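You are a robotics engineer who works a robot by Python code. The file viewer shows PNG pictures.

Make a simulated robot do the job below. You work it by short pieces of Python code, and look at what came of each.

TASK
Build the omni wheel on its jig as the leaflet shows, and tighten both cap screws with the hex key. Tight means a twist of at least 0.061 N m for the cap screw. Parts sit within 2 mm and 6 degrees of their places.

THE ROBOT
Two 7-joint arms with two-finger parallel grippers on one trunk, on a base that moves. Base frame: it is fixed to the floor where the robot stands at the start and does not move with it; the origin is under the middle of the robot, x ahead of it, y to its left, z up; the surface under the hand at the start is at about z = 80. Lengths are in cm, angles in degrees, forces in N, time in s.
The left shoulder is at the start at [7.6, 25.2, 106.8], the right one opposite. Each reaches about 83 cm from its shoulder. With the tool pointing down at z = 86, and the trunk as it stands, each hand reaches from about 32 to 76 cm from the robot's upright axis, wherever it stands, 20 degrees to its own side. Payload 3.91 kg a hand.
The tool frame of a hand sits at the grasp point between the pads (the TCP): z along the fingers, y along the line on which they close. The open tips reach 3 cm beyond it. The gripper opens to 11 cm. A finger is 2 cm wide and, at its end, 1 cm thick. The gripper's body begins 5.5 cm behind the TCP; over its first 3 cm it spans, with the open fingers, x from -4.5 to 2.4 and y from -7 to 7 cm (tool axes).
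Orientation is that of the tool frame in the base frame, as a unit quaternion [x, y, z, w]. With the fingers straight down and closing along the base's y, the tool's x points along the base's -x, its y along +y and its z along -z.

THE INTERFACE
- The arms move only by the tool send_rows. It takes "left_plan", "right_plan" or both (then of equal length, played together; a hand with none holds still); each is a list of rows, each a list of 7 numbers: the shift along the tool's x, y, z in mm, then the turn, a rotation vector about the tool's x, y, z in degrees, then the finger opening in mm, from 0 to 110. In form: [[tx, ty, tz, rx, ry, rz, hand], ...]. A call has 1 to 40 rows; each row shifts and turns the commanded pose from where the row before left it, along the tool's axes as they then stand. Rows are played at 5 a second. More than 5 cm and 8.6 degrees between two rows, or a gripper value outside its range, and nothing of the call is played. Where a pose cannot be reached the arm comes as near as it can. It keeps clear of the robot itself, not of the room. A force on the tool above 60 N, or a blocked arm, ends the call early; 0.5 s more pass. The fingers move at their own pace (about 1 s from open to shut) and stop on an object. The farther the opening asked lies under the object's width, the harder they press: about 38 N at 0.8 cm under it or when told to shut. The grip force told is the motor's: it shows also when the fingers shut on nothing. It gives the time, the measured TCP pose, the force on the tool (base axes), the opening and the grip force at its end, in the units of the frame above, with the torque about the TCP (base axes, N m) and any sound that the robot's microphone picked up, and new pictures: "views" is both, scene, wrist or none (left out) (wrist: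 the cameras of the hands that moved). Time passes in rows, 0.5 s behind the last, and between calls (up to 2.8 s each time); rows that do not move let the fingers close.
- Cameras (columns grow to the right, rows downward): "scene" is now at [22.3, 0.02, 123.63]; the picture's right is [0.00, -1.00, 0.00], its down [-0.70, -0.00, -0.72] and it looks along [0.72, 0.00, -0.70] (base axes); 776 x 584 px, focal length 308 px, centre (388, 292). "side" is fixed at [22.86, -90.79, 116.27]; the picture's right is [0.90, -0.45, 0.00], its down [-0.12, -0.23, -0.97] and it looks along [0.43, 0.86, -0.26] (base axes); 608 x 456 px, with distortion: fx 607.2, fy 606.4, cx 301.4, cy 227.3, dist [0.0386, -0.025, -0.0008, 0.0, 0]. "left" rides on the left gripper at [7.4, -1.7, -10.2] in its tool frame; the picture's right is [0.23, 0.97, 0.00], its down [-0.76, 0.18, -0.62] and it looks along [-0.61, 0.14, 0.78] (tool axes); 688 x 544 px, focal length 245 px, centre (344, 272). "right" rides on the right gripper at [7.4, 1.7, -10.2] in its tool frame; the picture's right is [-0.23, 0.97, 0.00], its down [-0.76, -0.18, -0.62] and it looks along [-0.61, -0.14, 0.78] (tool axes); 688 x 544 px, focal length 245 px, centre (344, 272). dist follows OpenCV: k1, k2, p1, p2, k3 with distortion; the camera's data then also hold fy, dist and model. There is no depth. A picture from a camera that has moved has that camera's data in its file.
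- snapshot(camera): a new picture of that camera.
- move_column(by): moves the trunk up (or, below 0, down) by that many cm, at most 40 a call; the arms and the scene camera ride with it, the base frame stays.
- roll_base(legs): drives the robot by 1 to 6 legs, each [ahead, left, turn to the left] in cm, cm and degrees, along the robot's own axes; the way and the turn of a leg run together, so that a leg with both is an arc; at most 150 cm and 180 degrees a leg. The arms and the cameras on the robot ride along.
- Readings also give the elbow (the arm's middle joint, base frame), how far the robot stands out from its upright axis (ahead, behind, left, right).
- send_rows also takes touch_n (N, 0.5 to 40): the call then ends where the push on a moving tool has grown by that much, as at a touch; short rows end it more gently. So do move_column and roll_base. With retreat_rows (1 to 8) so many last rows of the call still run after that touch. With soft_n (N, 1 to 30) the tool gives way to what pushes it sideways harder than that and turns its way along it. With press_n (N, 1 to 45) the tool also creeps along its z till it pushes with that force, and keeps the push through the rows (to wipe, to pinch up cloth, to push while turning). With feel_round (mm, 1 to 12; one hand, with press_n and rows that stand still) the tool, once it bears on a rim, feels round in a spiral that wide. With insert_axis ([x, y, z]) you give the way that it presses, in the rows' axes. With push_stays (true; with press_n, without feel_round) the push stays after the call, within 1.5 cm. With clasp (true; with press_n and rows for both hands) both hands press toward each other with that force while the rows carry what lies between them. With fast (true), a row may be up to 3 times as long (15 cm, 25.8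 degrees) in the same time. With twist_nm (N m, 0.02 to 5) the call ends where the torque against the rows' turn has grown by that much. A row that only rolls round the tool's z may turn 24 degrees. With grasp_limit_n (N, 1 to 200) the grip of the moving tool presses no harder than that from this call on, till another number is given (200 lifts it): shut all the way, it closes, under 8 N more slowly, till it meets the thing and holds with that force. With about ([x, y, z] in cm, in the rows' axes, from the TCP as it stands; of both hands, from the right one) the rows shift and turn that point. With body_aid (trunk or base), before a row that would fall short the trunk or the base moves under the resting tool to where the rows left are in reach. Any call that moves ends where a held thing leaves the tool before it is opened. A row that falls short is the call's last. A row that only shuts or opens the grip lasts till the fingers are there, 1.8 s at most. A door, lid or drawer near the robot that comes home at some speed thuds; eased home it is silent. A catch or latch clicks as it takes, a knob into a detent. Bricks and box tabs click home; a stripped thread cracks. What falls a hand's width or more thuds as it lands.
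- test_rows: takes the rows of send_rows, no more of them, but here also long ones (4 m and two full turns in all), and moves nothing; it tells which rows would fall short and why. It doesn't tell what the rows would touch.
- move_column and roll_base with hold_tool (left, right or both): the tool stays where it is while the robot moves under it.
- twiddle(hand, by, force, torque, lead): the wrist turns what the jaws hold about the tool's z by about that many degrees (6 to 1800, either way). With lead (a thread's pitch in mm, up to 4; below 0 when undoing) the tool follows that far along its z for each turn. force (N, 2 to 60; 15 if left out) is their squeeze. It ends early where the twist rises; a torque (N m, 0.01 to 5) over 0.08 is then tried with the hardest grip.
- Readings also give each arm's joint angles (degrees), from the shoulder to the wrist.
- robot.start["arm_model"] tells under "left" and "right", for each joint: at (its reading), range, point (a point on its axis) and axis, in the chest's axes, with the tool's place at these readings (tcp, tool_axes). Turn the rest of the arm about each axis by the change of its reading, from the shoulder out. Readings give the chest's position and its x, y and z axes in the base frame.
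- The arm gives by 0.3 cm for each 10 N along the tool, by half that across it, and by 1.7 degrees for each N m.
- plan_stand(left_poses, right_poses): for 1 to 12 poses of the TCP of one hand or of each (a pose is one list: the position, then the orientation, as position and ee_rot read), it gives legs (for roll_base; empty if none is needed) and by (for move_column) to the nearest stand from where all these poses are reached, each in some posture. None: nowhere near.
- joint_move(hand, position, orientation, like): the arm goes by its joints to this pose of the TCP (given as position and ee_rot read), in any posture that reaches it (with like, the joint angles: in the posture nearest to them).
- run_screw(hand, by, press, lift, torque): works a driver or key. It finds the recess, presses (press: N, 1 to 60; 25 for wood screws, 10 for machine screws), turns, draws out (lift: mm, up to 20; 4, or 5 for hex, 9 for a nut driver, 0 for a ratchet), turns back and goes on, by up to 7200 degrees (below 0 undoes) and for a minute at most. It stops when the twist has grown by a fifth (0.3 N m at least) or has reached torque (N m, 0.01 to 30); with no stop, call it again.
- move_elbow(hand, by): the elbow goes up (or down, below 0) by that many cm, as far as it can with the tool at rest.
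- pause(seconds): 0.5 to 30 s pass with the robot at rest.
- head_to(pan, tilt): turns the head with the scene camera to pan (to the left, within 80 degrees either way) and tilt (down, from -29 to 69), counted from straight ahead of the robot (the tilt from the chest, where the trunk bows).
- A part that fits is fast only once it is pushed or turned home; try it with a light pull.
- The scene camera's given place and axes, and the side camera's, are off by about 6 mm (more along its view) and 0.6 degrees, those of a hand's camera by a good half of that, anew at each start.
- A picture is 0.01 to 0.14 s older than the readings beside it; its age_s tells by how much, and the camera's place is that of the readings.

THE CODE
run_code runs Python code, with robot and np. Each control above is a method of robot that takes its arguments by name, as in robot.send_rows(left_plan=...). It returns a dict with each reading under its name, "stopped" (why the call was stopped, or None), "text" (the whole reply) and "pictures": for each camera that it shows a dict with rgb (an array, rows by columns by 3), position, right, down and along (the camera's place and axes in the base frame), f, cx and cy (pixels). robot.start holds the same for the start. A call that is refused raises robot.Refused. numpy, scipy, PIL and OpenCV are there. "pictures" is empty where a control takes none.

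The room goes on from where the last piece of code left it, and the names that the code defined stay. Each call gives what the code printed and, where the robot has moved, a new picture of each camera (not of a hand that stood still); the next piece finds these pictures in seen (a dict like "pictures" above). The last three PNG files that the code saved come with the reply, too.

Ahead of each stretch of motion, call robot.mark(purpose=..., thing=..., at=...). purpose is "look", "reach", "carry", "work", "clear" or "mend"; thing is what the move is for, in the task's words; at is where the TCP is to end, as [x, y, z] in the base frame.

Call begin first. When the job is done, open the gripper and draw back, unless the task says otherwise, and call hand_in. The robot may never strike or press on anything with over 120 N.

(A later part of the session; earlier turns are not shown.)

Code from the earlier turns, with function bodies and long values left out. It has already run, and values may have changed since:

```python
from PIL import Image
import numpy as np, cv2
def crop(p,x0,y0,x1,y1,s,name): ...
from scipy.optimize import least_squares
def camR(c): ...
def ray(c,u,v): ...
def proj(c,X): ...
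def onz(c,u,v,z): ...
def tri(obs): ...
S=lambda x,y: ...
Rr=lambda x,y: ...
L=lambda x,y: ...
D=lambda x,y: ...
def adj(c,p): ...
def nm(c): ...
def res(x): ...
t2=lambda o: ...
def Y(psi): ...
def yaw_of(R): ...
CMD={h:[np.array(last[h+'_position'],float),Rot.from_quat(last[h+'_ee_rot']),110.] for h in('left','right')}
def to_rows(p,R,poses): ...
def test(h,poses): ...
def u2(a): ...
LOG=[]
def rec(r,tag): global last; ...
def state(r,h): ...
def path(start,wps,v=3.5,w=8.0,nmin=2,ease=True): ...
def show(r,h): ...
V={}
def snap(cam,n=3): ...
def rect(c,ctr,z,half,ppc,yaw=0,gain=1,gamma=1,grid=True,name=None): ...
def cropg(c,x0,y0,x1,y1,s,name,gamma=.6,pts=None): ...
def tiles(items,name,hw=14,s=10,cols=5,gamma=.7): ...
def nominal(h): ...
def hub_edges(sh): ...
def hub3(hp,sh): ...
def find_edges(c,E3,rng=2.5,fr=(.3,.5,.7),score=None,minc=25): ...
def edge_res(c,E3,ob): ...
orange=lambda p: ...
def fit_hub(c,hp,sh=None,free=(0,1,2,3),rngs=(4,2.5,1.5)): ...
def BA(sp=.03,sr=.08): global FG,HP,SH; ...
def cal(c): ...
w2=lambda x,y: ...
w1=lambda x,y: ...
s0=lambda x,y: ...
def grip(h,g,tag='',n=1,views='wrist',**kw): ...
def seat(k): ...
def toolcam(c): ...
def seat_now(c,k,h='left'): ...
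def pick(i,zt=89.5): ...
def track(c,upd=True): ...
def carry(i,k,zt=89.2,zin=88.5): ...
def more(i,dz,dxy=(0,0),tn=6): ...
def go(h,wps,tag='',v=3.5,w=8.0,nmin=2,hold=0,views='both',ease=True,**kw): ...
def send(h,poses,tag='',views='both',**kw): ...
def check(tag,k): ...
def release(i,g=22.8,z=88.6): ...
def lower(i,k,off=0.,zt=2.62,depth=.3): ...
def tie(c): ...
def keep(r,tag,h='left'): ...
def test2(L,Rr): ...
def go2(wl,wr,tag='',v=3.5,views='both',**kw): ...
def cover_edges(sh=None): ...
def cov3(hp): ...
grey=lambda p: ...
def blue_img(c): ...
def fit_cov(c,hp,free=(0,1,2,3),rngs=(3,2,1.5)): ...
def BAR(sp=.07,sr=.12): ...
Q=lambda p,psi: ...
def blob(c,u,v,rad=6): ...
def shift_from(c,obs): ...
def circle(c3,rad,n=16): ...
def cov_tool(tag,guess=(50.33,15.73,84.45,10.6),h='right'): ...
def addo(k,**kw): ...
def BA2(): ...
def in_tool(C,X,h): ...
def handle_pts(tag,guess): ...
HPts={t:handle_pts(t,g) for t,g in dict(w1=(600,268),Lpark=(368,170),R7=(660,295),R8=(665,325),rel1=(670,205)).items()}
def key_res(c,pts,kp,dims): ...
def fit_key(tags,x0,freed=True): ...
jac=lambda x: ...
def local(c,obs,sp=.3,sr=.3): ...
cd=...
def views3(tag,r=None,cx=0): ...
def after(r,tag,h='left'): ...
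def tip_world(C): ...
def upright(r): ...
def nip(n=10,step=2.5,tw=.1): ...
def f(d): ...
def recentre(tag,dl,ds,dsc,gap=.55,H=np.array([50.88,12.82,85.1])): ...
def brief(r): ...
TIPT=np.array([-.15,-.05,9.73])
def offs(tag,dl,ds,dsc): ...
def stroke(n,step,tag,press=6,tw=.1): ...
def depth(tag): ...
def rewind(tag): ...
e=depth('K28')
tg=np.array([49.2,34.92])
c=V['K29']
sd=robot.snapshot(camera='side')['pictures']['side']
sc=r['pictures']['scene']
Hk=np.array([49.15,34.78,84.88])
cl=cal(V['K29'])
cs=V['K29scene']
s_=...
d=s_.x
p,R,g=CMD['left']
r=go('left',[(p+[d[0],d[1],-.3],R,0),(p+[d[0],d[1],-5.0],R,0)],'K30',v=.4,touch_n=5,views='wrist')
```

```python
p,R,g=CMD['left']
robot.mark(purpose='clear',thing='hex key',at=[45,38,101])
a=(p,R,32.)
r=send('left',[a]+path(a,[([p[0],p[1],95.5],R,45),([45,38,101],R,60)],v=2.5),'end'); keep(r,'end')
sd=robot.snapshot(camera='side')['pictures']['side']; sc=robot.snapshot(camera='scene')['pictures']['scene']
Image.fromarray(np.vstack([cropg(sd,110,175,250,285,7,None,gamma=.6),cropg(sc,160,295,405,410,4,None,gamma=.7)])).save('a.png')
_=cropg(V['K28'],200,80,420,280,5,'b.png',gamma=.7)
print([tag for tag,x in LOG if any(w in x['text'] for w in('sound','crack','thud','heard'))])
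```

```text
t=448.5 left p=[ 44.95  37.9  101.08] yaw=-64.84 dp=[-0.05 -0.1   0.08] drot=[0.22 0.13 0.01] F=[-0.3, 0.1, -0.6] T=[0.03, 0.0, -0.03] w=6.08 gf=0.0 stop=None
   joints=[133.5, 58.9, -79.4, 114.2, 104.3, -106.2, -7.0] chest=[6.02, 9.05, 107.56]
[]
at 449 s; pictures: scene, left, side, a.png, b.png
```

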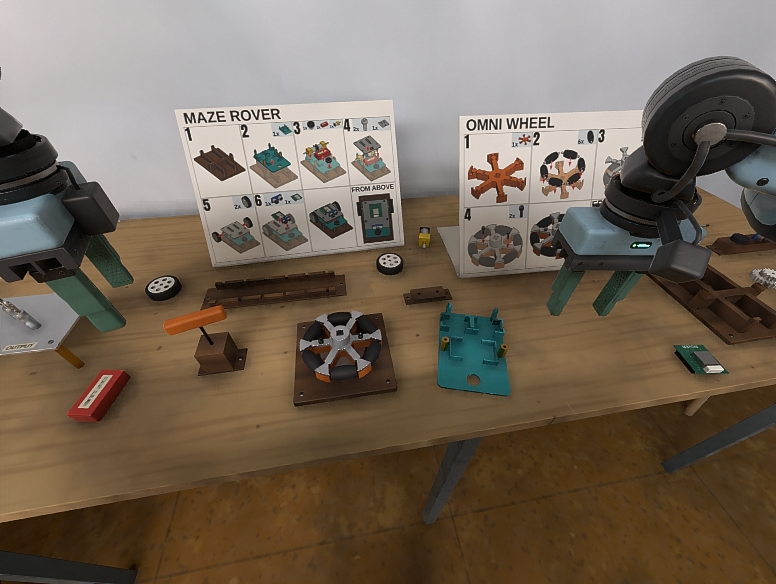

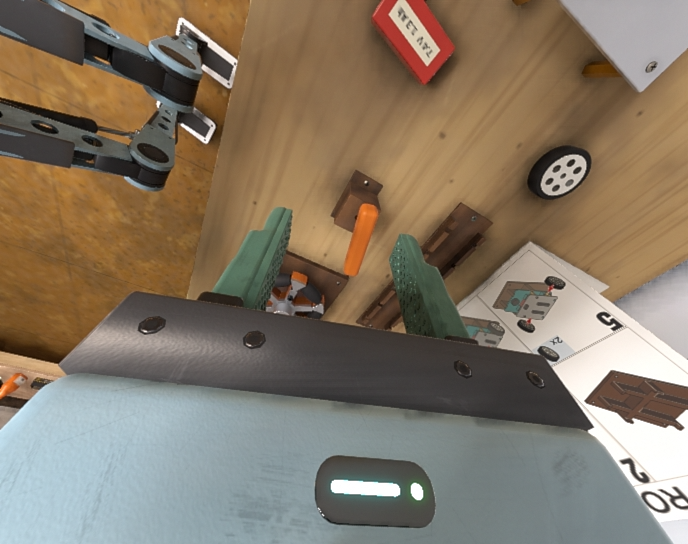

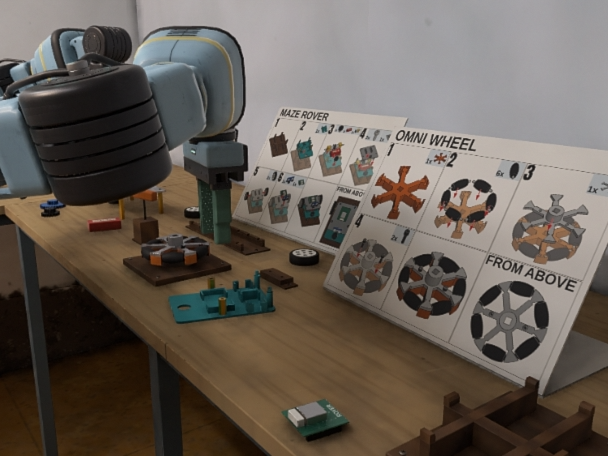

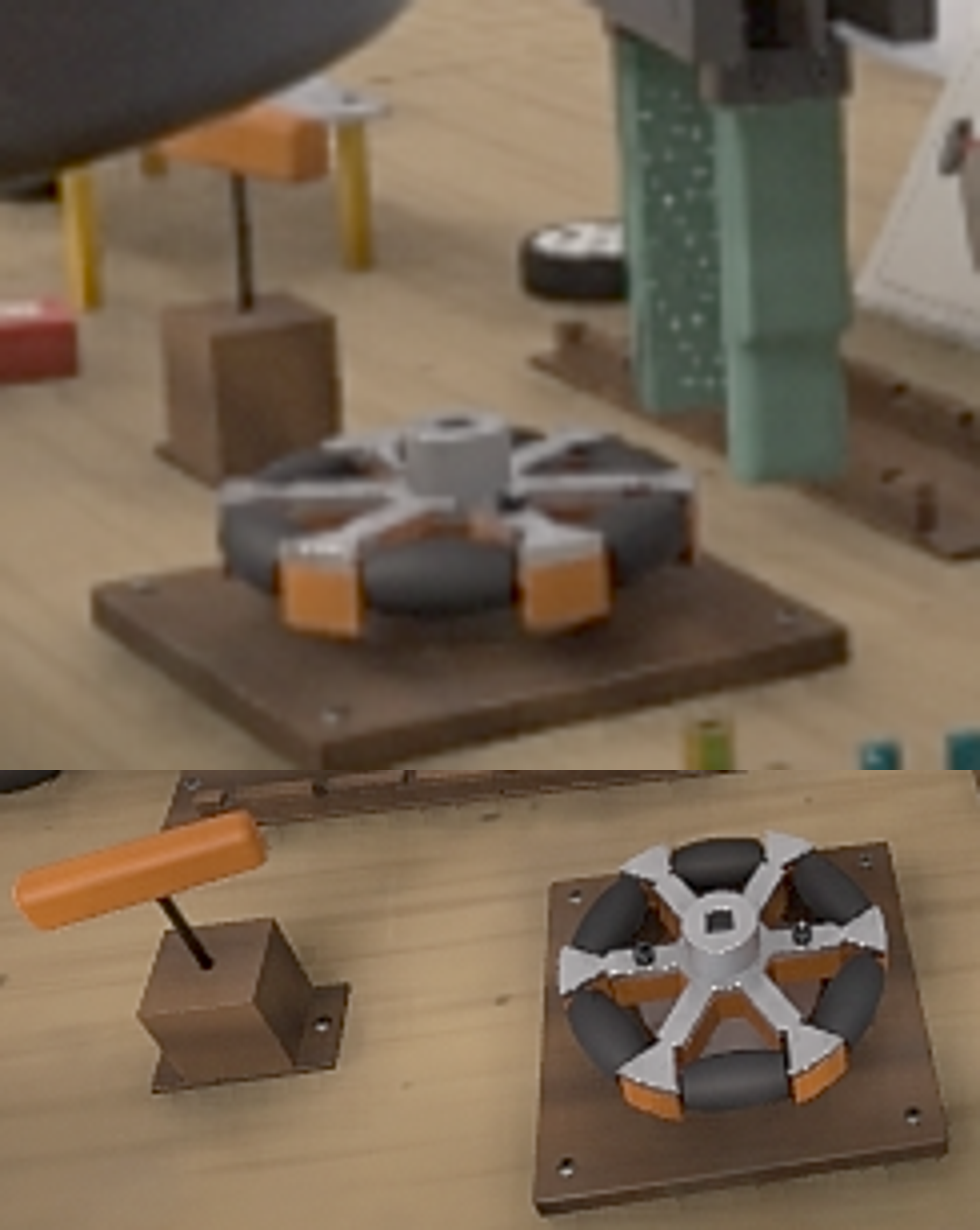

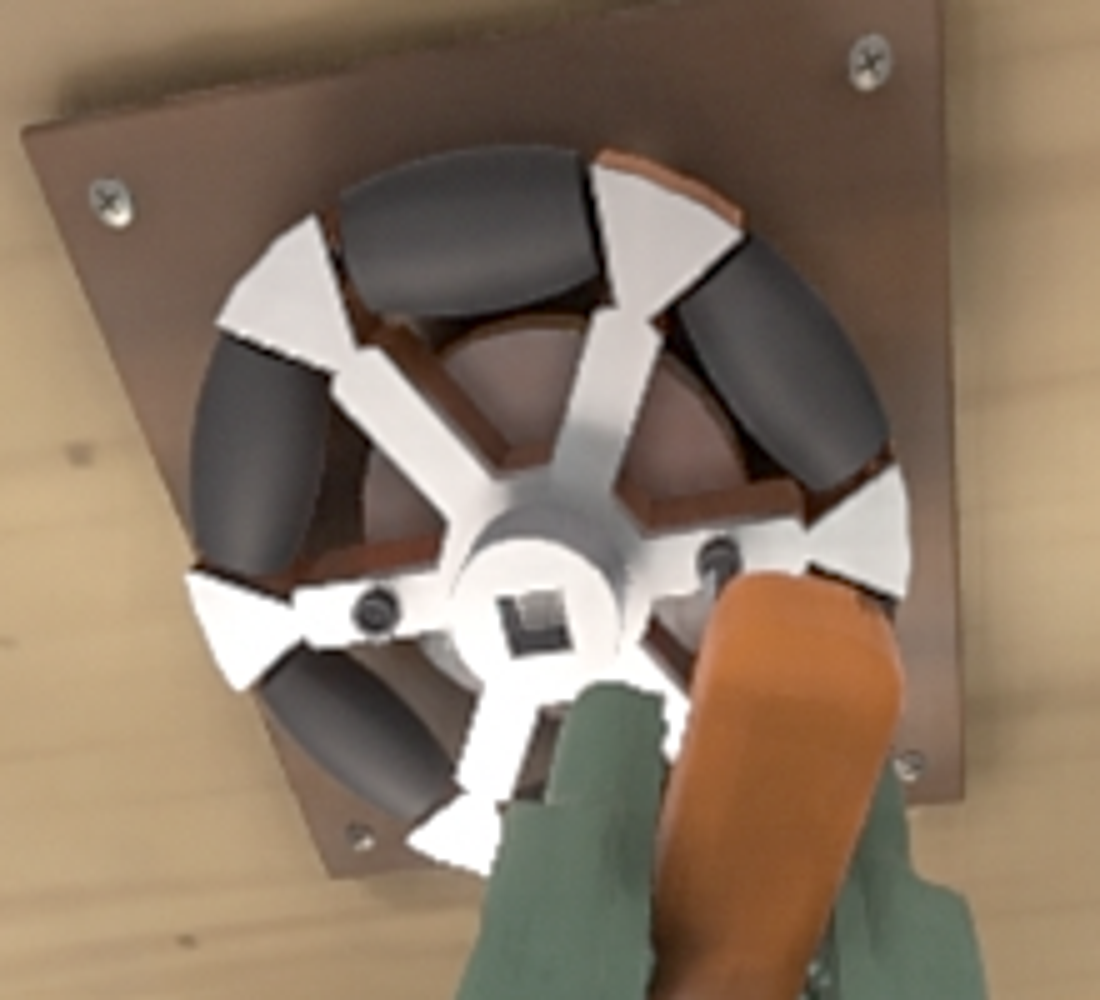

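```python
HPts['end']=handle_pts('end',(362,235)); KD=np.array([3.64,.81,.87,.4]); x,e=fit_key(['end'],np.array([49.15,34.82,90.39,-64.85,0,0]),False); print(x,e)
assert abs(x[3]+64.85)<4
robot.mark(purpose='mend',thing='hex key, to re-check the first cap screw',at=[49.2,34.96,90.25])
R=Y(-64.85); kg=np.array([49.2,34.96,90.25])
r=go('left',[([*kg[:2],95.5],R,36),(kg,R,30)],'M1',v=2.5,views='none'); assert np.linalg.norm(r['left_force'])<3
r=grip('left',0,'M2',n=2); keep(r,'M2')
Image.fromarray(np.hstack([cropg(V[t],290,130,420,330,5,None,gamma=.7) for t in('K30','M2')])).save('b.png')
assert 1.4<r['left_grip_width']<1.6
HLs=np.r_[np.array([50.4,15.74])+2.98*u2(99.56),84.88]; tg=HLs+[0,0,.5]-Y(-71).apply(TIPT)
r=go('left',[(kg+[0,0,5.2],R,0),([*(kg[:2]*.8+tg[:2]*.2),96.3],Y(-66),0),([*(kg[:2]*.05+tg[:2]*.95),96.0],Y(-71),0),(tg,Y(-71),0)],'M3',v=1.8,views='wrist'); keep(r,'M3')
def depthL(tag):
    cp,ob,e=fit_cov(cal(V[tag]),[50.38,15.75,84.45,9.6],rngs=(5,4,3,2,1.5)); p,R=state(V[tag]['r'],'left')
    d=p+R.apply(TIPT)-np.r_[cp[:2]+2.98*u2(cp[3]+90),cp[2]]; print(tag,cp,len(ob),round(e,2),'tip-hole',d); return d
e=depthL('M3'); depthL('K6'); views3('M3')
```

```text
[ 49.11  34.95  90.57 -64.09   1.19  -4.32] 0.045841812827586606
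t=450.1 left p=[49.08 34.92 90.28] yaw=-64.84 dp=[-0.12 -0.04  0.03] drot=[0.22 0.13 0.01] F=[-0.4, -0.2, 0.2] T=[0.03, -0.01, -0.02] w=3.12 gf=0.0 stop=None
   joints=[122.9, 53.0, -86.1, 110.1, 92.0, -94.4, -7.7] chest=[5.95, 8.86, 107.52]
t=450.8 left p=[49.07 34.92 90.28] yaw=-64.84 dp=[-0.13 -0.04  0.03] drot=[0.22 0.13 0.01] F=[0.3, -1.1, -0.6] T=[0.01, -0.01, -0.02] w=1.53 gf=37.4 stop=None
   joints=[122.9, 53.1, -86.1, 110.1, 92.0, -94.4, -7.7] chest=[5.95, 8.85, 107.52]
t=454.1 left p=[49.68 18.75 95.34] yaw=-70.78 dp=[-0.22 -0.09  0.23] drot=[ 0.19 -0.13  0.22] F=[0.8, 0.7, 0.4] T=[0.0, 0.0, 0.0] w=1.53 gf=38.0 stop=None
   joints=[127.7, 27.7, -84.3, 100.8, 96.4, -97.4, 2.8] chest=[5.88, 8.92, 107.68]
M3 [50.33 15.78 84.64  9.58] 79 0.25 tip-hole [-0.12 -0.1   0.97]
K6 [50.45 15.69 84.42 11.38] 79 0.19 tip-hole [ 0.04 -0.01  1.41]
at 454 s; pictures: scene, left, side, b.png, a.png
```

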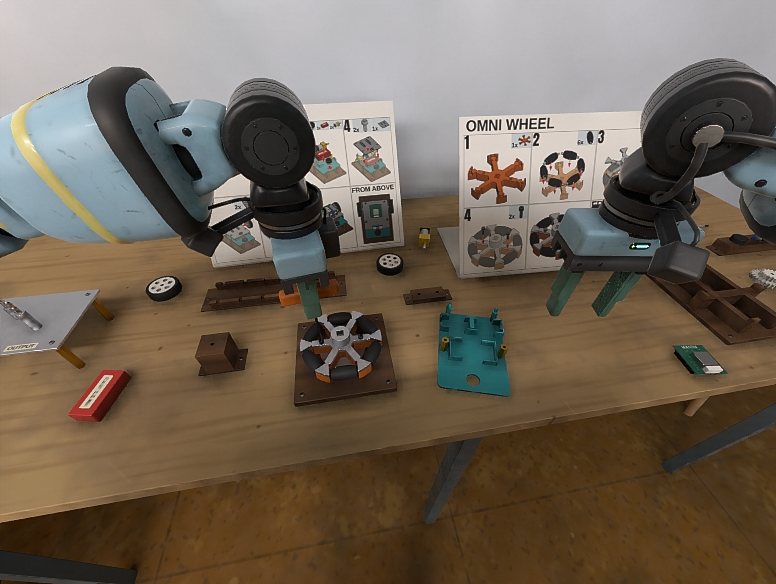

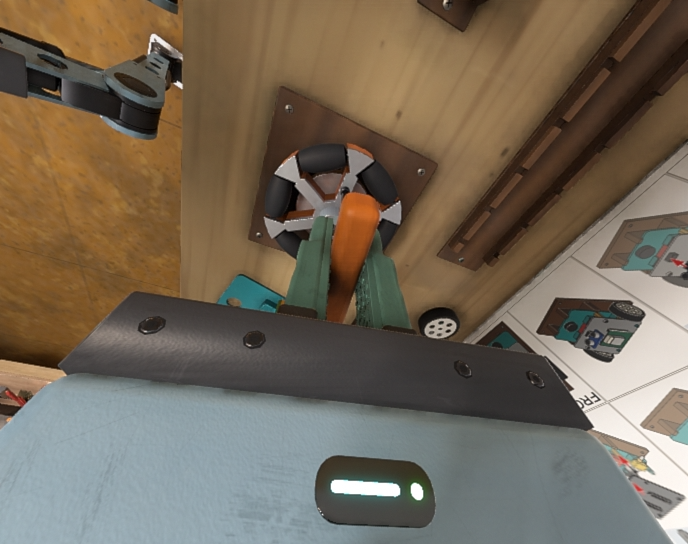

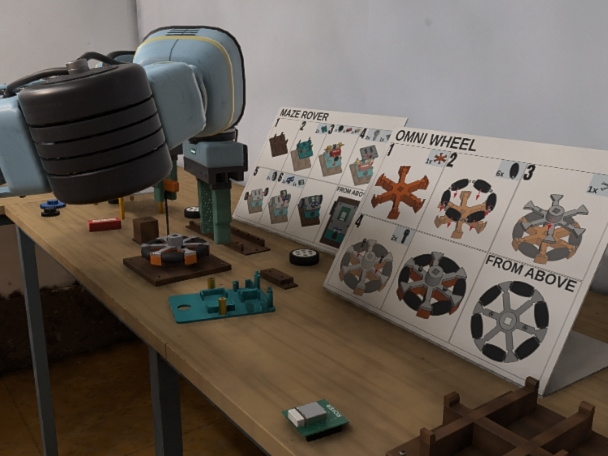

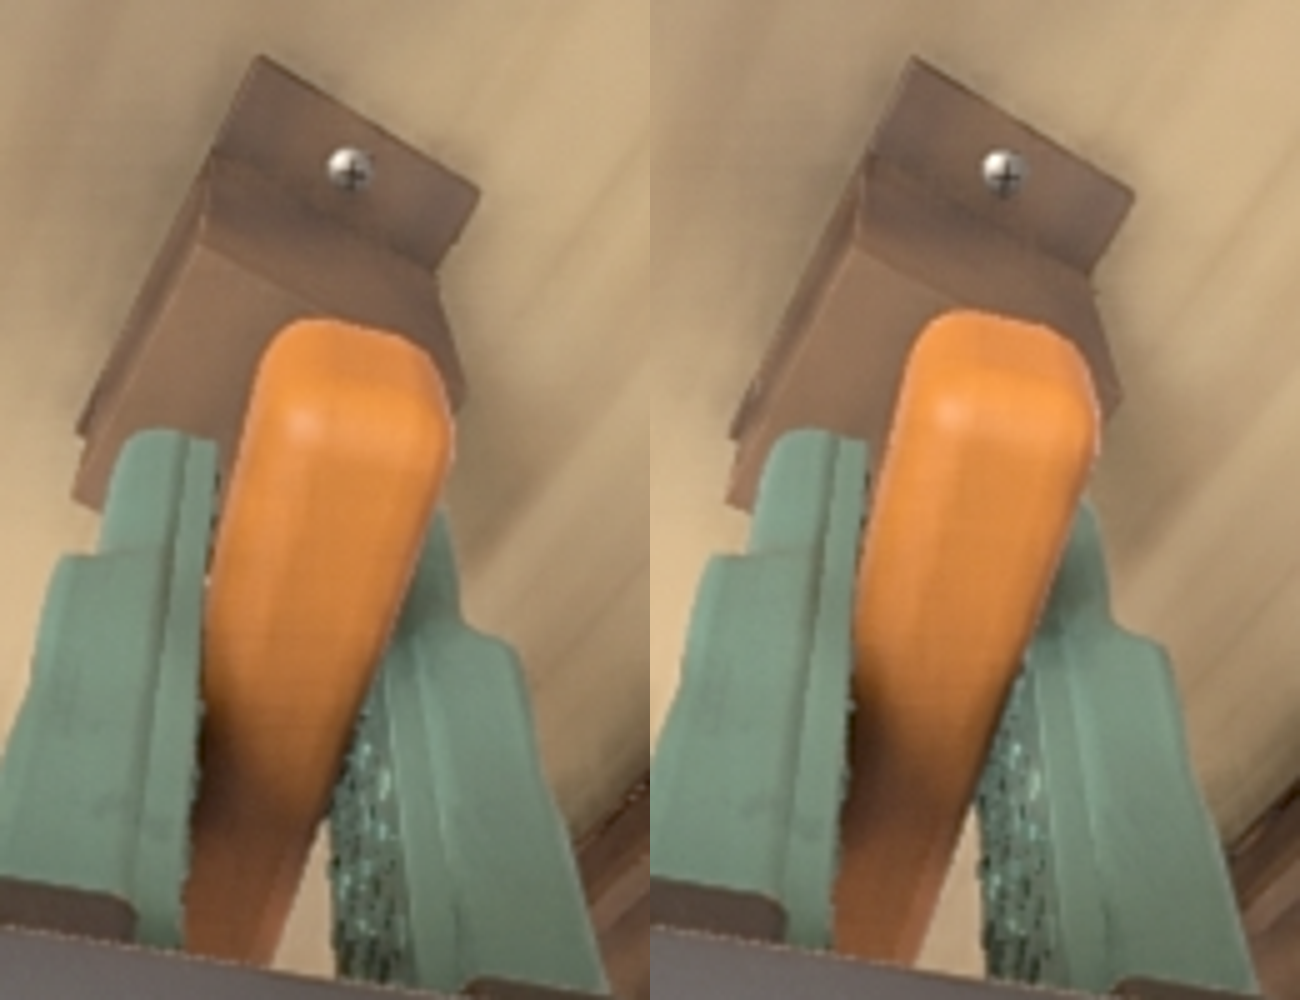

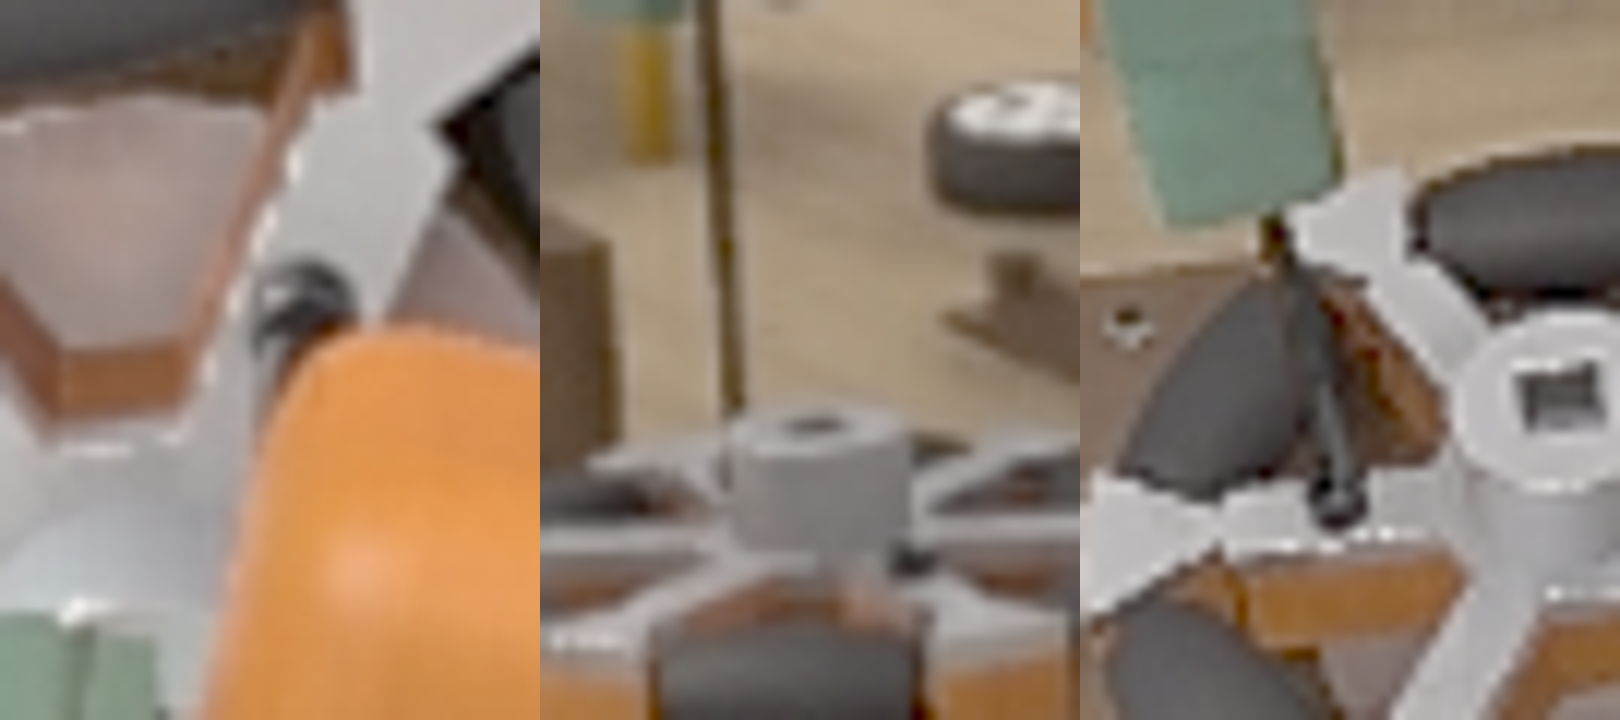

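```python
p,R,g=CMD['left']
print(p,yaw_of(R),g)
r=go('left',[(p+np.array([.12,.10,-.45]),R,0)],'M4',v=.3,views='wrist')
print(r['text'][:1500])
print(depthL('M4'))
views3('M4')
```

```text
[49.9  18.84 95.11] -71.00000000000001 0.0
t=454.8 left p=[49.82 18.88 94.87] yaw=-70.78 dp=[-0.2  -0.06  0.21] drot=[ 0.25 -0.04  0.22] F=[-1.6, 0.3, 1.3] T=[0.05, 0.09, 0.01] w=1.53 gf=38.4 stop=None
   joints=[127.3, 27.8, -84.5, 100.6, 96.0, -97.2, 2.6] chest=[5.86, 8.91, 107.68]
t: 454.8
left_position: [49.82, 18.88, 94.87]
left_ee_rot: [0.579, 0.815, 0.002, -0.001]
left_force: [-1.6, 0.3, 1.3]
left_ft_torque: [0.05, 0.09, 0.01]
left_grip_width: 1.53
left_gripper_force: 38.4
left_joint angles: [127.3, 27.8, -84.5, 100.6, 96.0, -97.2, 2.6]
left_elbow: [38.27, 47.31, 109.64]
right_position: [47.92, -14.97, 97.08]
right_ee_rot: [0.003, 1.0, 0.0, 0.003]
right_force: [-0.2, -0.1, 0.3]
right_ft_torque: [0.0, -0.01, 0.01]
right_grip_width: 4.85
right_gripper_force: 0.0
right_joint angles: [133.6, 50.9, -88.0, 110.9, -79.5, 97.4, -118.8]
right_elbow: [30.46, -39.91, 111.3]
left joints allow a turn about the tool's z of: [170.0, -170.0]
trunk travel left (down, up): [-32.9, 18.6]
robot x, y, heading: [0.18, 9.12, 0.1]
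stands out: [55.9, 31.1, 44.5, 55.8]
chest position: [5.86, 8.91, 107.68]
chest axes: [[0.8483, 0.0001, -0.5296], [-0.0001, 1.0, 0.0], [0.5296, 0.0, 0.8483]]
head pan, tilt: [0.1, 44.3]
Traceback (most recent call last):
  File "code89", line 5, in <module>
    print(depthL('M4'))
          ~~~~~~^^^^^^
  File "code88", line 13, in depthL
    cp,ob,e=fit_cov(cal(V[tag]),[50.38,15.75,84.45,9.6],rngs=(5,4,3,2,1.5)); p,R=state(V[tag]['r'],'left')
                        ~^^^^^
KeyError: 'M4'
at 455 s; pictures: scene, left, side
```

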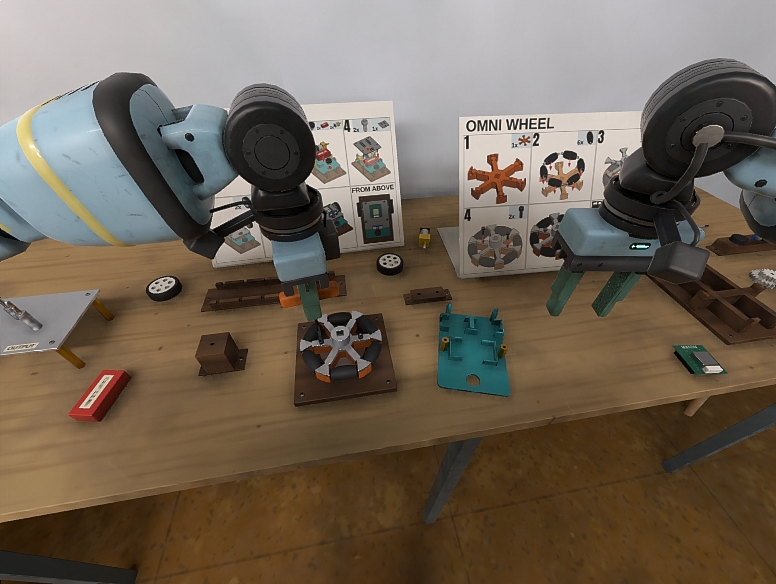

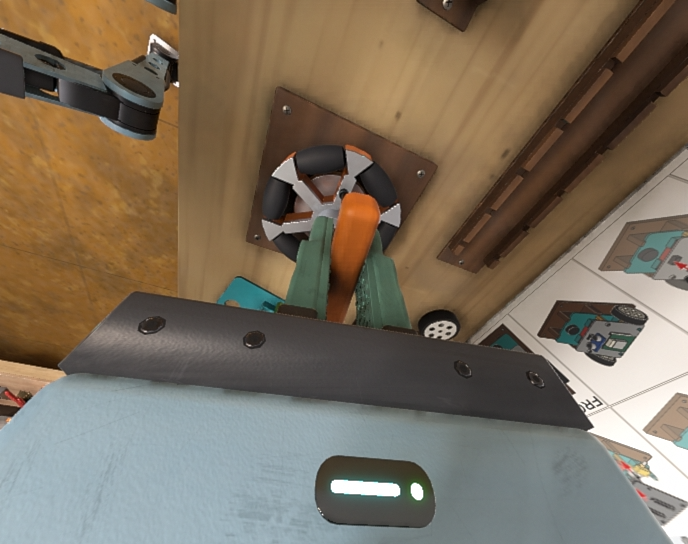

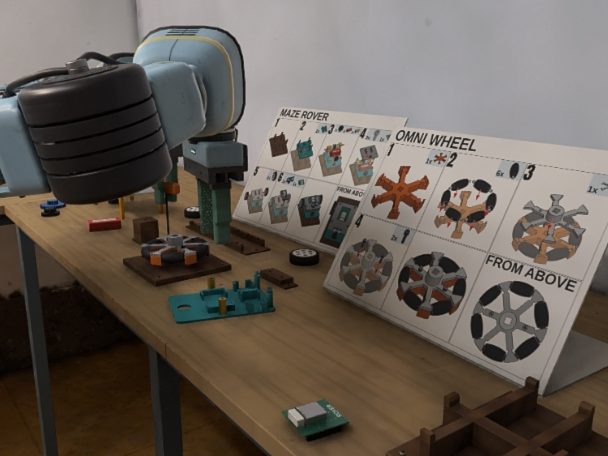

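```python
keep(r,'M4'); depthL('M4'); views3('M4')
q=robot.snapshot(camera='left'); print({k:v for k,v in q.items() if k not in('pictures','text')})
```

```text
M4 [50.35 15.83 84.56  9.59] 78 0.27 tip-hole [-0.03 -0.01  0.58]
{'stopped': None, 'taken': ''}
at 455 s; pictures: a.png
```

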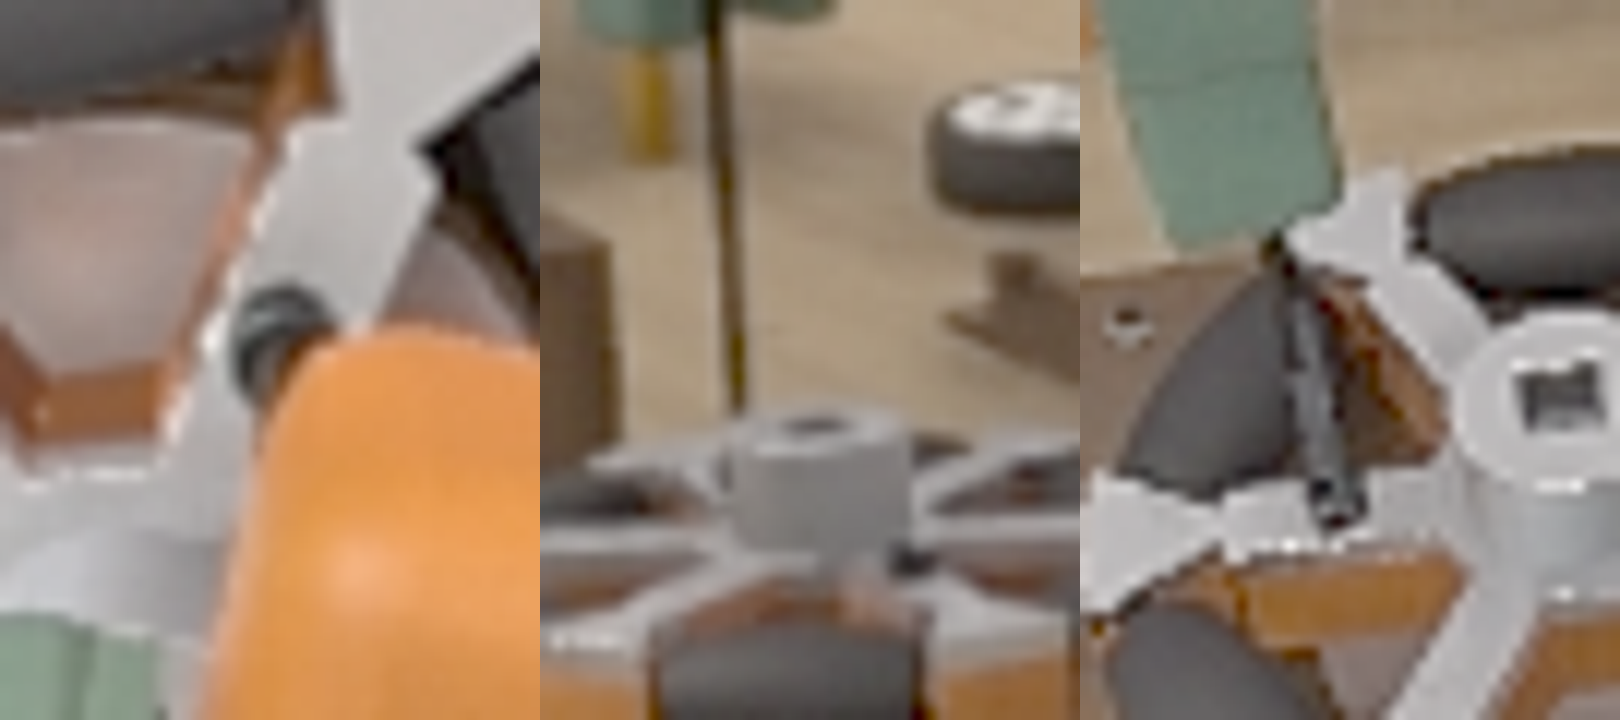

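```python
for t,q in LOG[-22:]:
    if 'left_position' in q:
        p,R=state(q,'left'); print(t,q['t'],p,round(yaw_of(R),1),q['left_force'],q['left_ft_torque'],'tip',p+R.apply(TIPT),q['stopped'])
```

```text
K19 387.1 [50.85 12.76 94.67] 7.8 [0.9, 0.4, 4.0] [0.05, -0.01, -0.02] tip [51.05 12.69 84.94] None
K20 393.0 [51.06 12.7  94.59] 139.9 [0.2, 1.1, 6.7] [0.0, 0.01, 0.0] tip [51.03 12.81 84.86] None
K21 397.1 [50.89 12.54 94.78] 83.2 [-0.3, -0.2, -0.2] [0.0, 0.04, 0.0] tip [50.97 12.67 85.05] None
K22 404.7 [51.   12.54 94.46] 140.0 [-0.4, 0.2, 6.1] [0.08, 0.04, 0.03] tip [50.97 12.7  84.73] None
K23 408.7 [50.92 12.48 94.82] 82.9 [-0.7, 0.9, 0.4] [-0.03, 0.0, 0.02] tip [51.01 12.59 85.09] None
K24 417.1 [51.03 12.68 94.46] 139.8 [-1.1, 1.6, 3.7] [0.14, 0.08, 0.01] tip [51.   12.86 84.73] None
K25 420.9 [50.93 12.52 94.86] 82.9 [-0.3, 0.0, 0.1] [-0.01, 0.02, 0.03] tip [51.   12.69 85.13] None
K26 429.3 [51.09 12.95 94.43] -117.2 [-2.6, 2.7, 5.7] [0.17, 0.18, 0.0] tip [50.95 12.85 84.7 ] None
K26 434.4 [51.18 12.71 94.47] 167.0 [0.8, 0.9, 0.0] [0.01, 0.0, 0.06] tip [51.07 12.81 84.74] stopped in row 20 (left hand): the torque grew by the amount asked; the commanded pose is now the measured one
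pause 434.9 [51.17 12.71 94.47] 167.0 [-0.5, -0.8, -0.5] [0.05, -0.02, 0.02] tip [51.06 12.81 84.74] None
K27 435.9 [51.14 12.71 94.47] 165.2 [0.2, 1.4, 0.5] [-0.01, 0.0, 0.02] tip [51.05 12.81 84.74] stopped in row 3 (left hand): the torque grew by the amount asked; the commanded pose is now the measured one
hold 436.7 [51.13 12.71 94.47] 163.1 [-1.9, 0.8, 2.7] [-0.05, 0.12, 0.11] tip [51.   12.8  84.74] None
pause 437.2 [51.14 12.71 94.47] 163.1 [-2.5, 0.6, 3.2] [0.0, 0.11, 0.09] tip [51.01 12.8  84.74] None
pause 437.7 [51.14 12.71 94.47] 163.1 [-2.6, 0.1, 2.7] [0.01, 0.14, 0.1] tip [51.01 12.8  84.74] None
out 439.0 [51.1  12.7  95.21] 167.8 [-0.1, -0.8, -0.6] [-0.01, 0.0, 0.01] tip [51.   12.76 85.48] None
K29 443.3 [49.06 34.85 95.29] -64.7 [-0.4, -0.2, -1.0] [0.01, -0.01, 0.03] tip [49.08 34.74 85.56] None
K30 446.2 [49.2  35.   90.41] -64.8 [-0.2, 0.4, -1.2] [-0.01, 0.01, 0.0] tip [49.22 34.89 80.68] None
end 448.5 [ 44.95  37.9  101.08] -64.8 [-0.3, 0.1, -0.6] [0.03, 0.0, -0.03] tip [44.95 37.78 91.35] None
M1 450.1 [49.08 34.92 90.28] -64.8 [-0.4, -0.2, 0.2] [0.03, -0.01, -0.02] tip [49.08 34.8  80.55] None
M2 450.8 [49.07 34.92 90.28] -64.8 [0.3, -1.1, -0.6] [0.01, -0.01, -0.02] tip [49.07 34.8  80.55] None
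M3 454.1 [49.68 18.75 95.34] -70.8 [0.8, 0.7, 0.4] [0.0, 0.0, 0.0] tip [49.7  18.62 85.61] None
M4 454.8 [49.82 18.88 94.87] -70.8 [-1.6, 0.3, 1.3] [0.05, 0.09, 0.01] tip [49.83 18.76 85.14] None
at 455 s; pictures: none, as the robot has not moved
```

```python
r=stroke(30,2.5,'M5'); depthL('M5'); views3('M5'); print(r['text'][:600])
```

```text
456.4 stopped in row 5 (left hand): the torque grew by the amount asked; the commanded pose is now the measured one [50.04 18.79 94.72] yaw -80.5 turned 9.9 [0.0, -0.4, 0.7] [0.01, 0.02, 0.03] [ 0.    0.01 -1.  ] [126.6, 27.7, -83.9, 100.4, 95.4, -97.7, -7.3]
M5 [50.41 15.71 84.56  6.2 ] 74 0.27 tip-hole [-0.05  0.02  0.43]
t: 456.4
left_position: [50.04, 18.79, 94.72]
left_ee_rot: [0.646, 0.763, 0.003, -0.001]
left_force: [0.0, -0.4, 0.7]
left_ft_torque: [0.01, 0.02, 0.03]
left_grip_width: 1.53
left_gripper_force: 37.8
left_joint angles: [126.6, 27.7, -83.9, 100.4, 95.4, -97.7, -7.3]
left_elbow: [38.34, 47.1, 109.38]
right_position: [47.92, -14.97, 97.07]
right_ee_rot: [0.003, 1.0, 0.0, 0.002]
right_force: [-0.1, 0.0, 0.6]
right_ft_torque: [0.02, 0.03, 0.04]
right_grip_width: 4.85
right_gripper_force: 0.1
right_joint angles: [133.6, 50.9, -88.0, 110.9, -79.5, 97.4, -118.8]
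right_elbow: [30.46, -39.91, 111.3]
lef
at 456 s; pictures: scene, left, side, a.png
```

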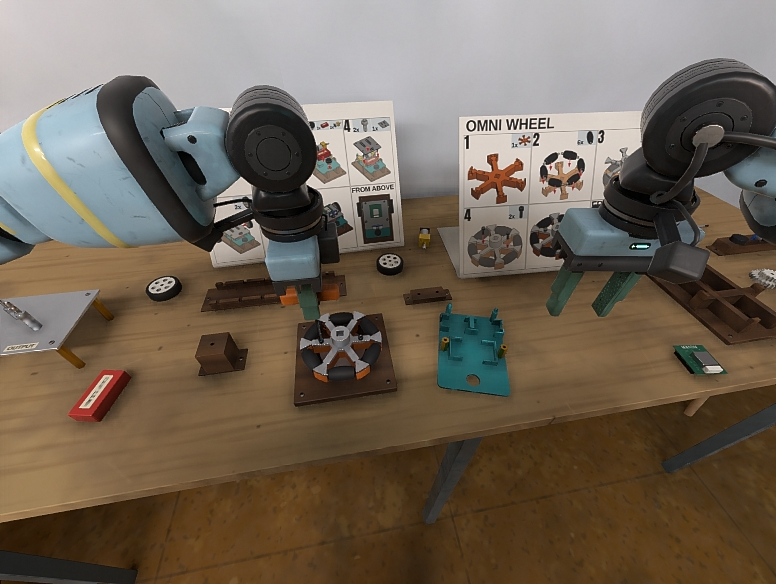

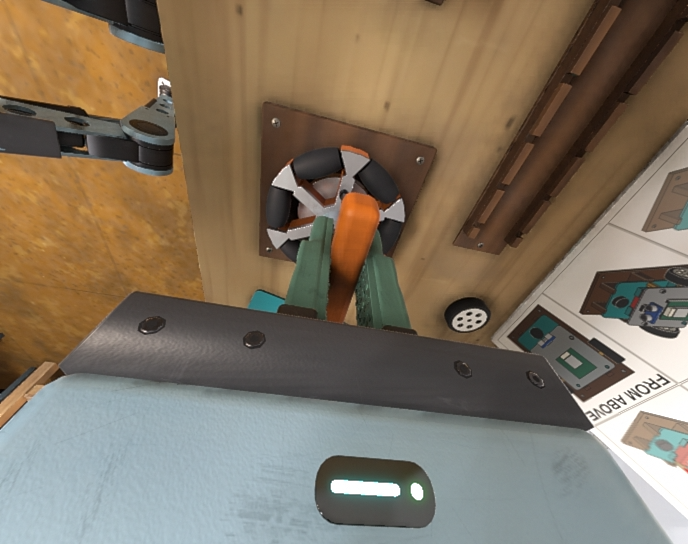

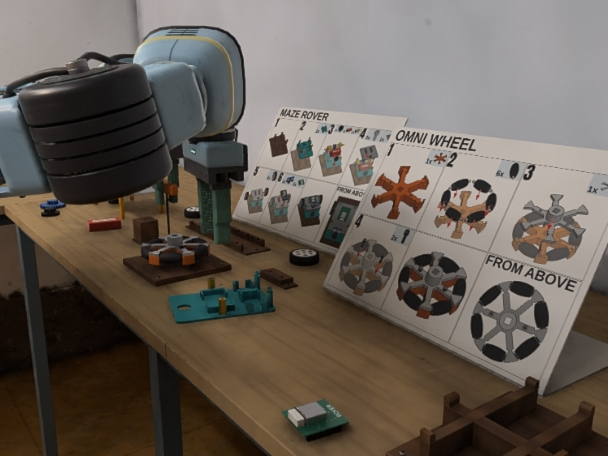

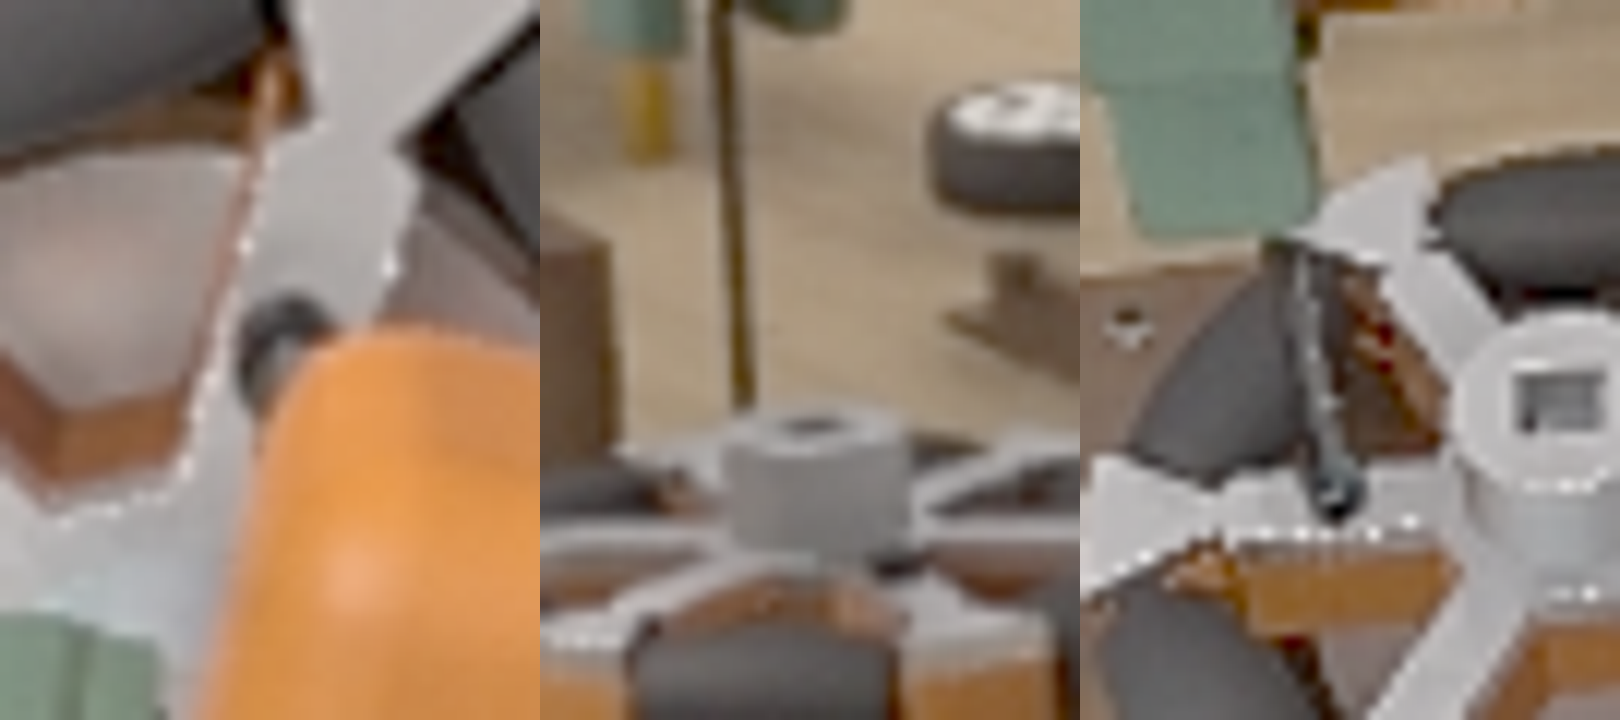

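```python
for t,q in LOG:
    if t.startswith('K') and 'left_position' in q and q['t']<390:
        p,R=state(q,'left'); print(t,q['t'],p,round(yaw_of(R),1),q['left_force'],q['left_ft_torque'],q['left_grip_width'],str(q['stopped'])[:50])
ks=[k for k in V if k.startswith('K') and not k.endswith('side') and not k.endswith('scene')]; print(ks)
sel=[k for k in ['K3','K4','K27','K29','M3','M5'] if k in V]
Image.fromarray(np.hstack([cropg(V[k],325,180,385,240,6,None,gamma=.7) for k in sel])).save('a.png')
for k in sel:
    im=V[k]['rgb'].astype(float); m=(im[...,0]-im[...,2])/(im.sum(2)+1)
    print(k,np.round(m[188:200,356:364].mean(1),2))
```

```text
K1 104.7 [48.92 34.58 94.7 ] -64.9 [0.5, -0.3, 0.0] [-0.01, -0.01, 0.03] 3.17 None
K2 106.0 [49.22 34.98 90.23] -64.9 [0.3, -0.3, 0.5] [-0.01, 0.02, -0.05] 2.89 None
K3 107.0 [49.22 34.98 90.24] -64.9 [0.8, -0.5, 0.3] [-0.03, -0.03, 0.01] 1.5 None
K4 108.3 [49.2  34.84 95.49] -64.9 [0.5, 0.1, -0.7] [0.0, 0.02, 0.01] 1.5 None
K5 110.2 [49.75 18.69 96.49] -64.9 [0.2, 0.5, 0.3] [-0.01, -0.01, 0.02] 1.5 None
K6 110.9 [49.89 18.74 95.56] -64.9 [0.7, -0.4, -0.4] [-0.02, 0.02, 0.0] 1.5 None
K11 251.3 [49.91 18.71 95.11] 164.1 [-0.2, -1.5, -6.3] [-0.11, 0.01, 0.04] 1.5 None
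K12 255.3 [50.76 12.63 95.72] -64.9 [-0.8, 0.0, -0.6] [-0.01, -0.02, -0.01] 1.5 None
K14 256.0 [51.   12.9  95.14] -64.9 [0.0, -0.1, -0.2] [0.03, -0.03, -0.01] 1.5 None
K17 383.5 [50.92 12.78 95.27] 80.0 [-0.2, 0.0, 0.0] [0.01, 0.0, -0.03] 1.5 None
K18 384.2 [50.92 12.53 94.99] 80.0 [-0.3, 0.3, 0.2] [0.03, -0.05, -0.02] 1.5 None
K19 387.1 [50.85 12.76 94.67] 7.8 [0.9, 0.4, 4.0] [0.05, -0.01, -0.02] 1.5 None
['K1', 'K2', 'K3', 'K5', 'K6', 'K7', 'K8', 'K9', 'K10', 'K12', 'K13', 'K14', 'K15', 'K15u', 'K16', 'K17', 'K18', 'K19', 'K20', 'K21', 'K22', 'K23', 'K24', 'K25', 'K26', 'K27', 'K28', 'K29', 'K30']
K3 [0.23 0.23 0.24 0.25 0.31 0.36 0.37 0.41 0.45 0.47 0.47 0.47]
K27 [0.02 0.01 0.01 0.02 0.02 0.03 0.06 0.2  0.37 0.42 0.44 0.45]
K29 [0.19 0.19 0.19 0.2  0.23 0.3  0.34 0.37 0.43 0.47 0.48 0.48]
M3 [0.11 0.11 0.11 0.15 0.22 0.29 0.37 0.44 0.47 0.47 0.47 0.48]
M5 [0.12 0.11 0.11 0.14 0.2  0.27 0.35 0.42 0.44 0.45 0.45 0.45]
at 456 s; pictures: a.png
```

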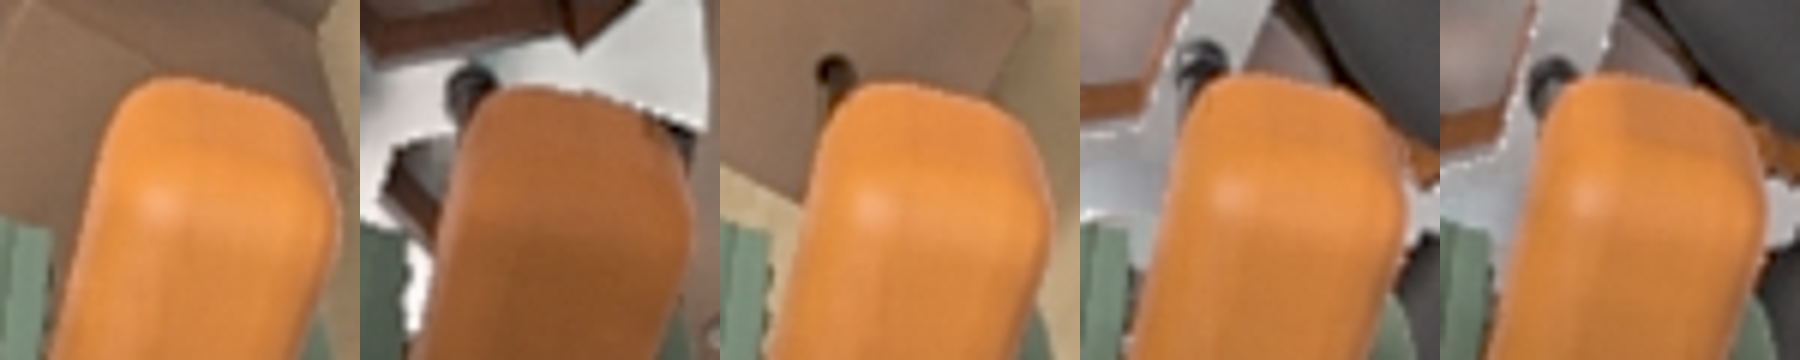

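```python
for k in ['K6','K7','K8','K9','K10','M3','M4','M5']:
    try:
        q=V[k]['r']; p,R=state(q,'left'); print(k,p,round(yaw_of(R),1),q['left_force'],q['left_ft_torque'],R.apply([0,0,1]),'tip',p+R.apply(TIPT)); depthL(k)
    except Exception as e: print(k,e)
```

```text
K6 [49.89 18.74 95.56] -64.9 [0.7, -0.4, -0.4] [-0.02, 0.02, 0.0] [-0.  0. -1.] tip [49.9  18.61 85.83]
K6 [50.45 15.69 84.42 11.38] 79 0.19 tip-hole [ 0.04 -0.01  1.41]
K7 [49.87 18.73 95.19] 161.7 [0.4, 0.2, 0.5] [0.0, 0.02, -0.01] [ 0.02 -0.   -1.  ] tip [49.89 18.78 85.46]
K7 [50.39 15.81 84.44  9.37] 117 0.23 tip-hole [-0.01  0.03  1.02]
K8 [49.8  18.8  95.05] 155.4 [0.0, -0.6, -1.1] [-0.01, -0.01, -0.04] [ 0.01 -0.   -1.  ] tip [49.78 18.87 85.32]
K8 [50.27 15.82 84.44  9.33] 116 0.25 tip-hole [-0.02  0.1   0.88]
K9 [49.87 18.79 94.52] 168.1 [0.3, 0.7, -0.5] [0.01, 0.06, 0.0] [ 0.02 -0.01 -1.  ] tip [49.9  18.75 84.79]
K9 [50.32 15.77 84.59  8.56] 116 0.23 tip-hole [0.02 0.03 0.2 ]
K10 [49.88 18.9  94.39] 164.0 [0.8, 0.3, -0.3] [0.01, 0.01, 0.04] [ 0.02 -0.   -1.  ] tip [49.96 18.96 84.66]
K10 [50.39 15.98 84.48  8.61] 110 0.27 tip-hole [0.02 0.03 0.18]
M3 [49.68 18.75 95.34] -70.8 [0.8, 0.7, 0.4] [0.0, 0.0, 0.0] [ 0.  0. -1.] tip [49.7  18.62 85.61]
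M3 [50.33 15.78 84.64  9.58] 79 0.25 tip-hole [-0.12 -0.1   0.97]
M4 [49.82 18.88 94.87] -70.8 [-1.6, 0.3, 1.3] [0.05, 0.09, 0.01] [ 0.  0. -1.] tip [49.83 18.76 85.14]
M4 [50.35 15.83 84.56  9.59] 78 0.27 tip-hole [-0.03 -0.01  0.58]
M5 [50.04 18.79 94.72] -80.5 [0.0, -0.4, 0.7] [0.01, 0.02, 0.03] [ 0.    0.01 -1.  ] tip [50.04 18.69 84.99]
M5 [50.41 15.71 84.56  6.2 ] 74 0.27 tip-hole [-0.05  0.02  0.43]
at 456 s; pictures: none, as the robot has not moved
```

```python
r=rec(robot.send_rows(left_plan=[[0,0,0,0,0,-1.5,0]]*2+[[0]*7]*3,about=[*map(float,TIPT)],press_n=6,views='wrist'),'M6'); keep(r,'M6')
p,R=state(r,'left'); print(r['t'],r['stopped'],p,round(yaw_of(R),1),r['left_force'],r['left_ft_torque'],'tip',p+R.apply(TIPT))
depthL('M6'); views3('M6'); print(r['text'][-500:])
```

```text
457.5 None [50.01 18.79 94.68] -77.6 [-0.3, 0.6, 6.3] [0.04, 0.02, -0.02] tip [50.   18.7  84.95]
M6 [50.38 15.74 84.57  6.37] 79 0.26 tip-hole [-0.05  0.    0.38]
5, 0.01, 0.02]
right_grip_width: 4.85
right_gripper_force: 0.1
right_joint angles: [133.6, 50.9, -88.0, 110.9, -79.5, 97.4, -118.8]
right_elbow: [30.46, -39.91, 111.3]
left joints allow a turn about the tool's z of: [160.0, -180.0]
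trunk travel left (down, up): [-33.0, 18.5]
robot x, y, heading: [0.18, 9.12, 0.1]
stands out: [55.9, 31.1, 44.4, 55.8]
chest position: [5.84, 8.91, 107.68]
chest axes: [[0.8484, 0.0001, -0.5294], [-0.0001, 1.0, 0.0], [0.5294, 0.0, 0.8484]]
head pan, tilt: [0.1, 44.3]
at 458 s; pictures: scene, side, a.png
```

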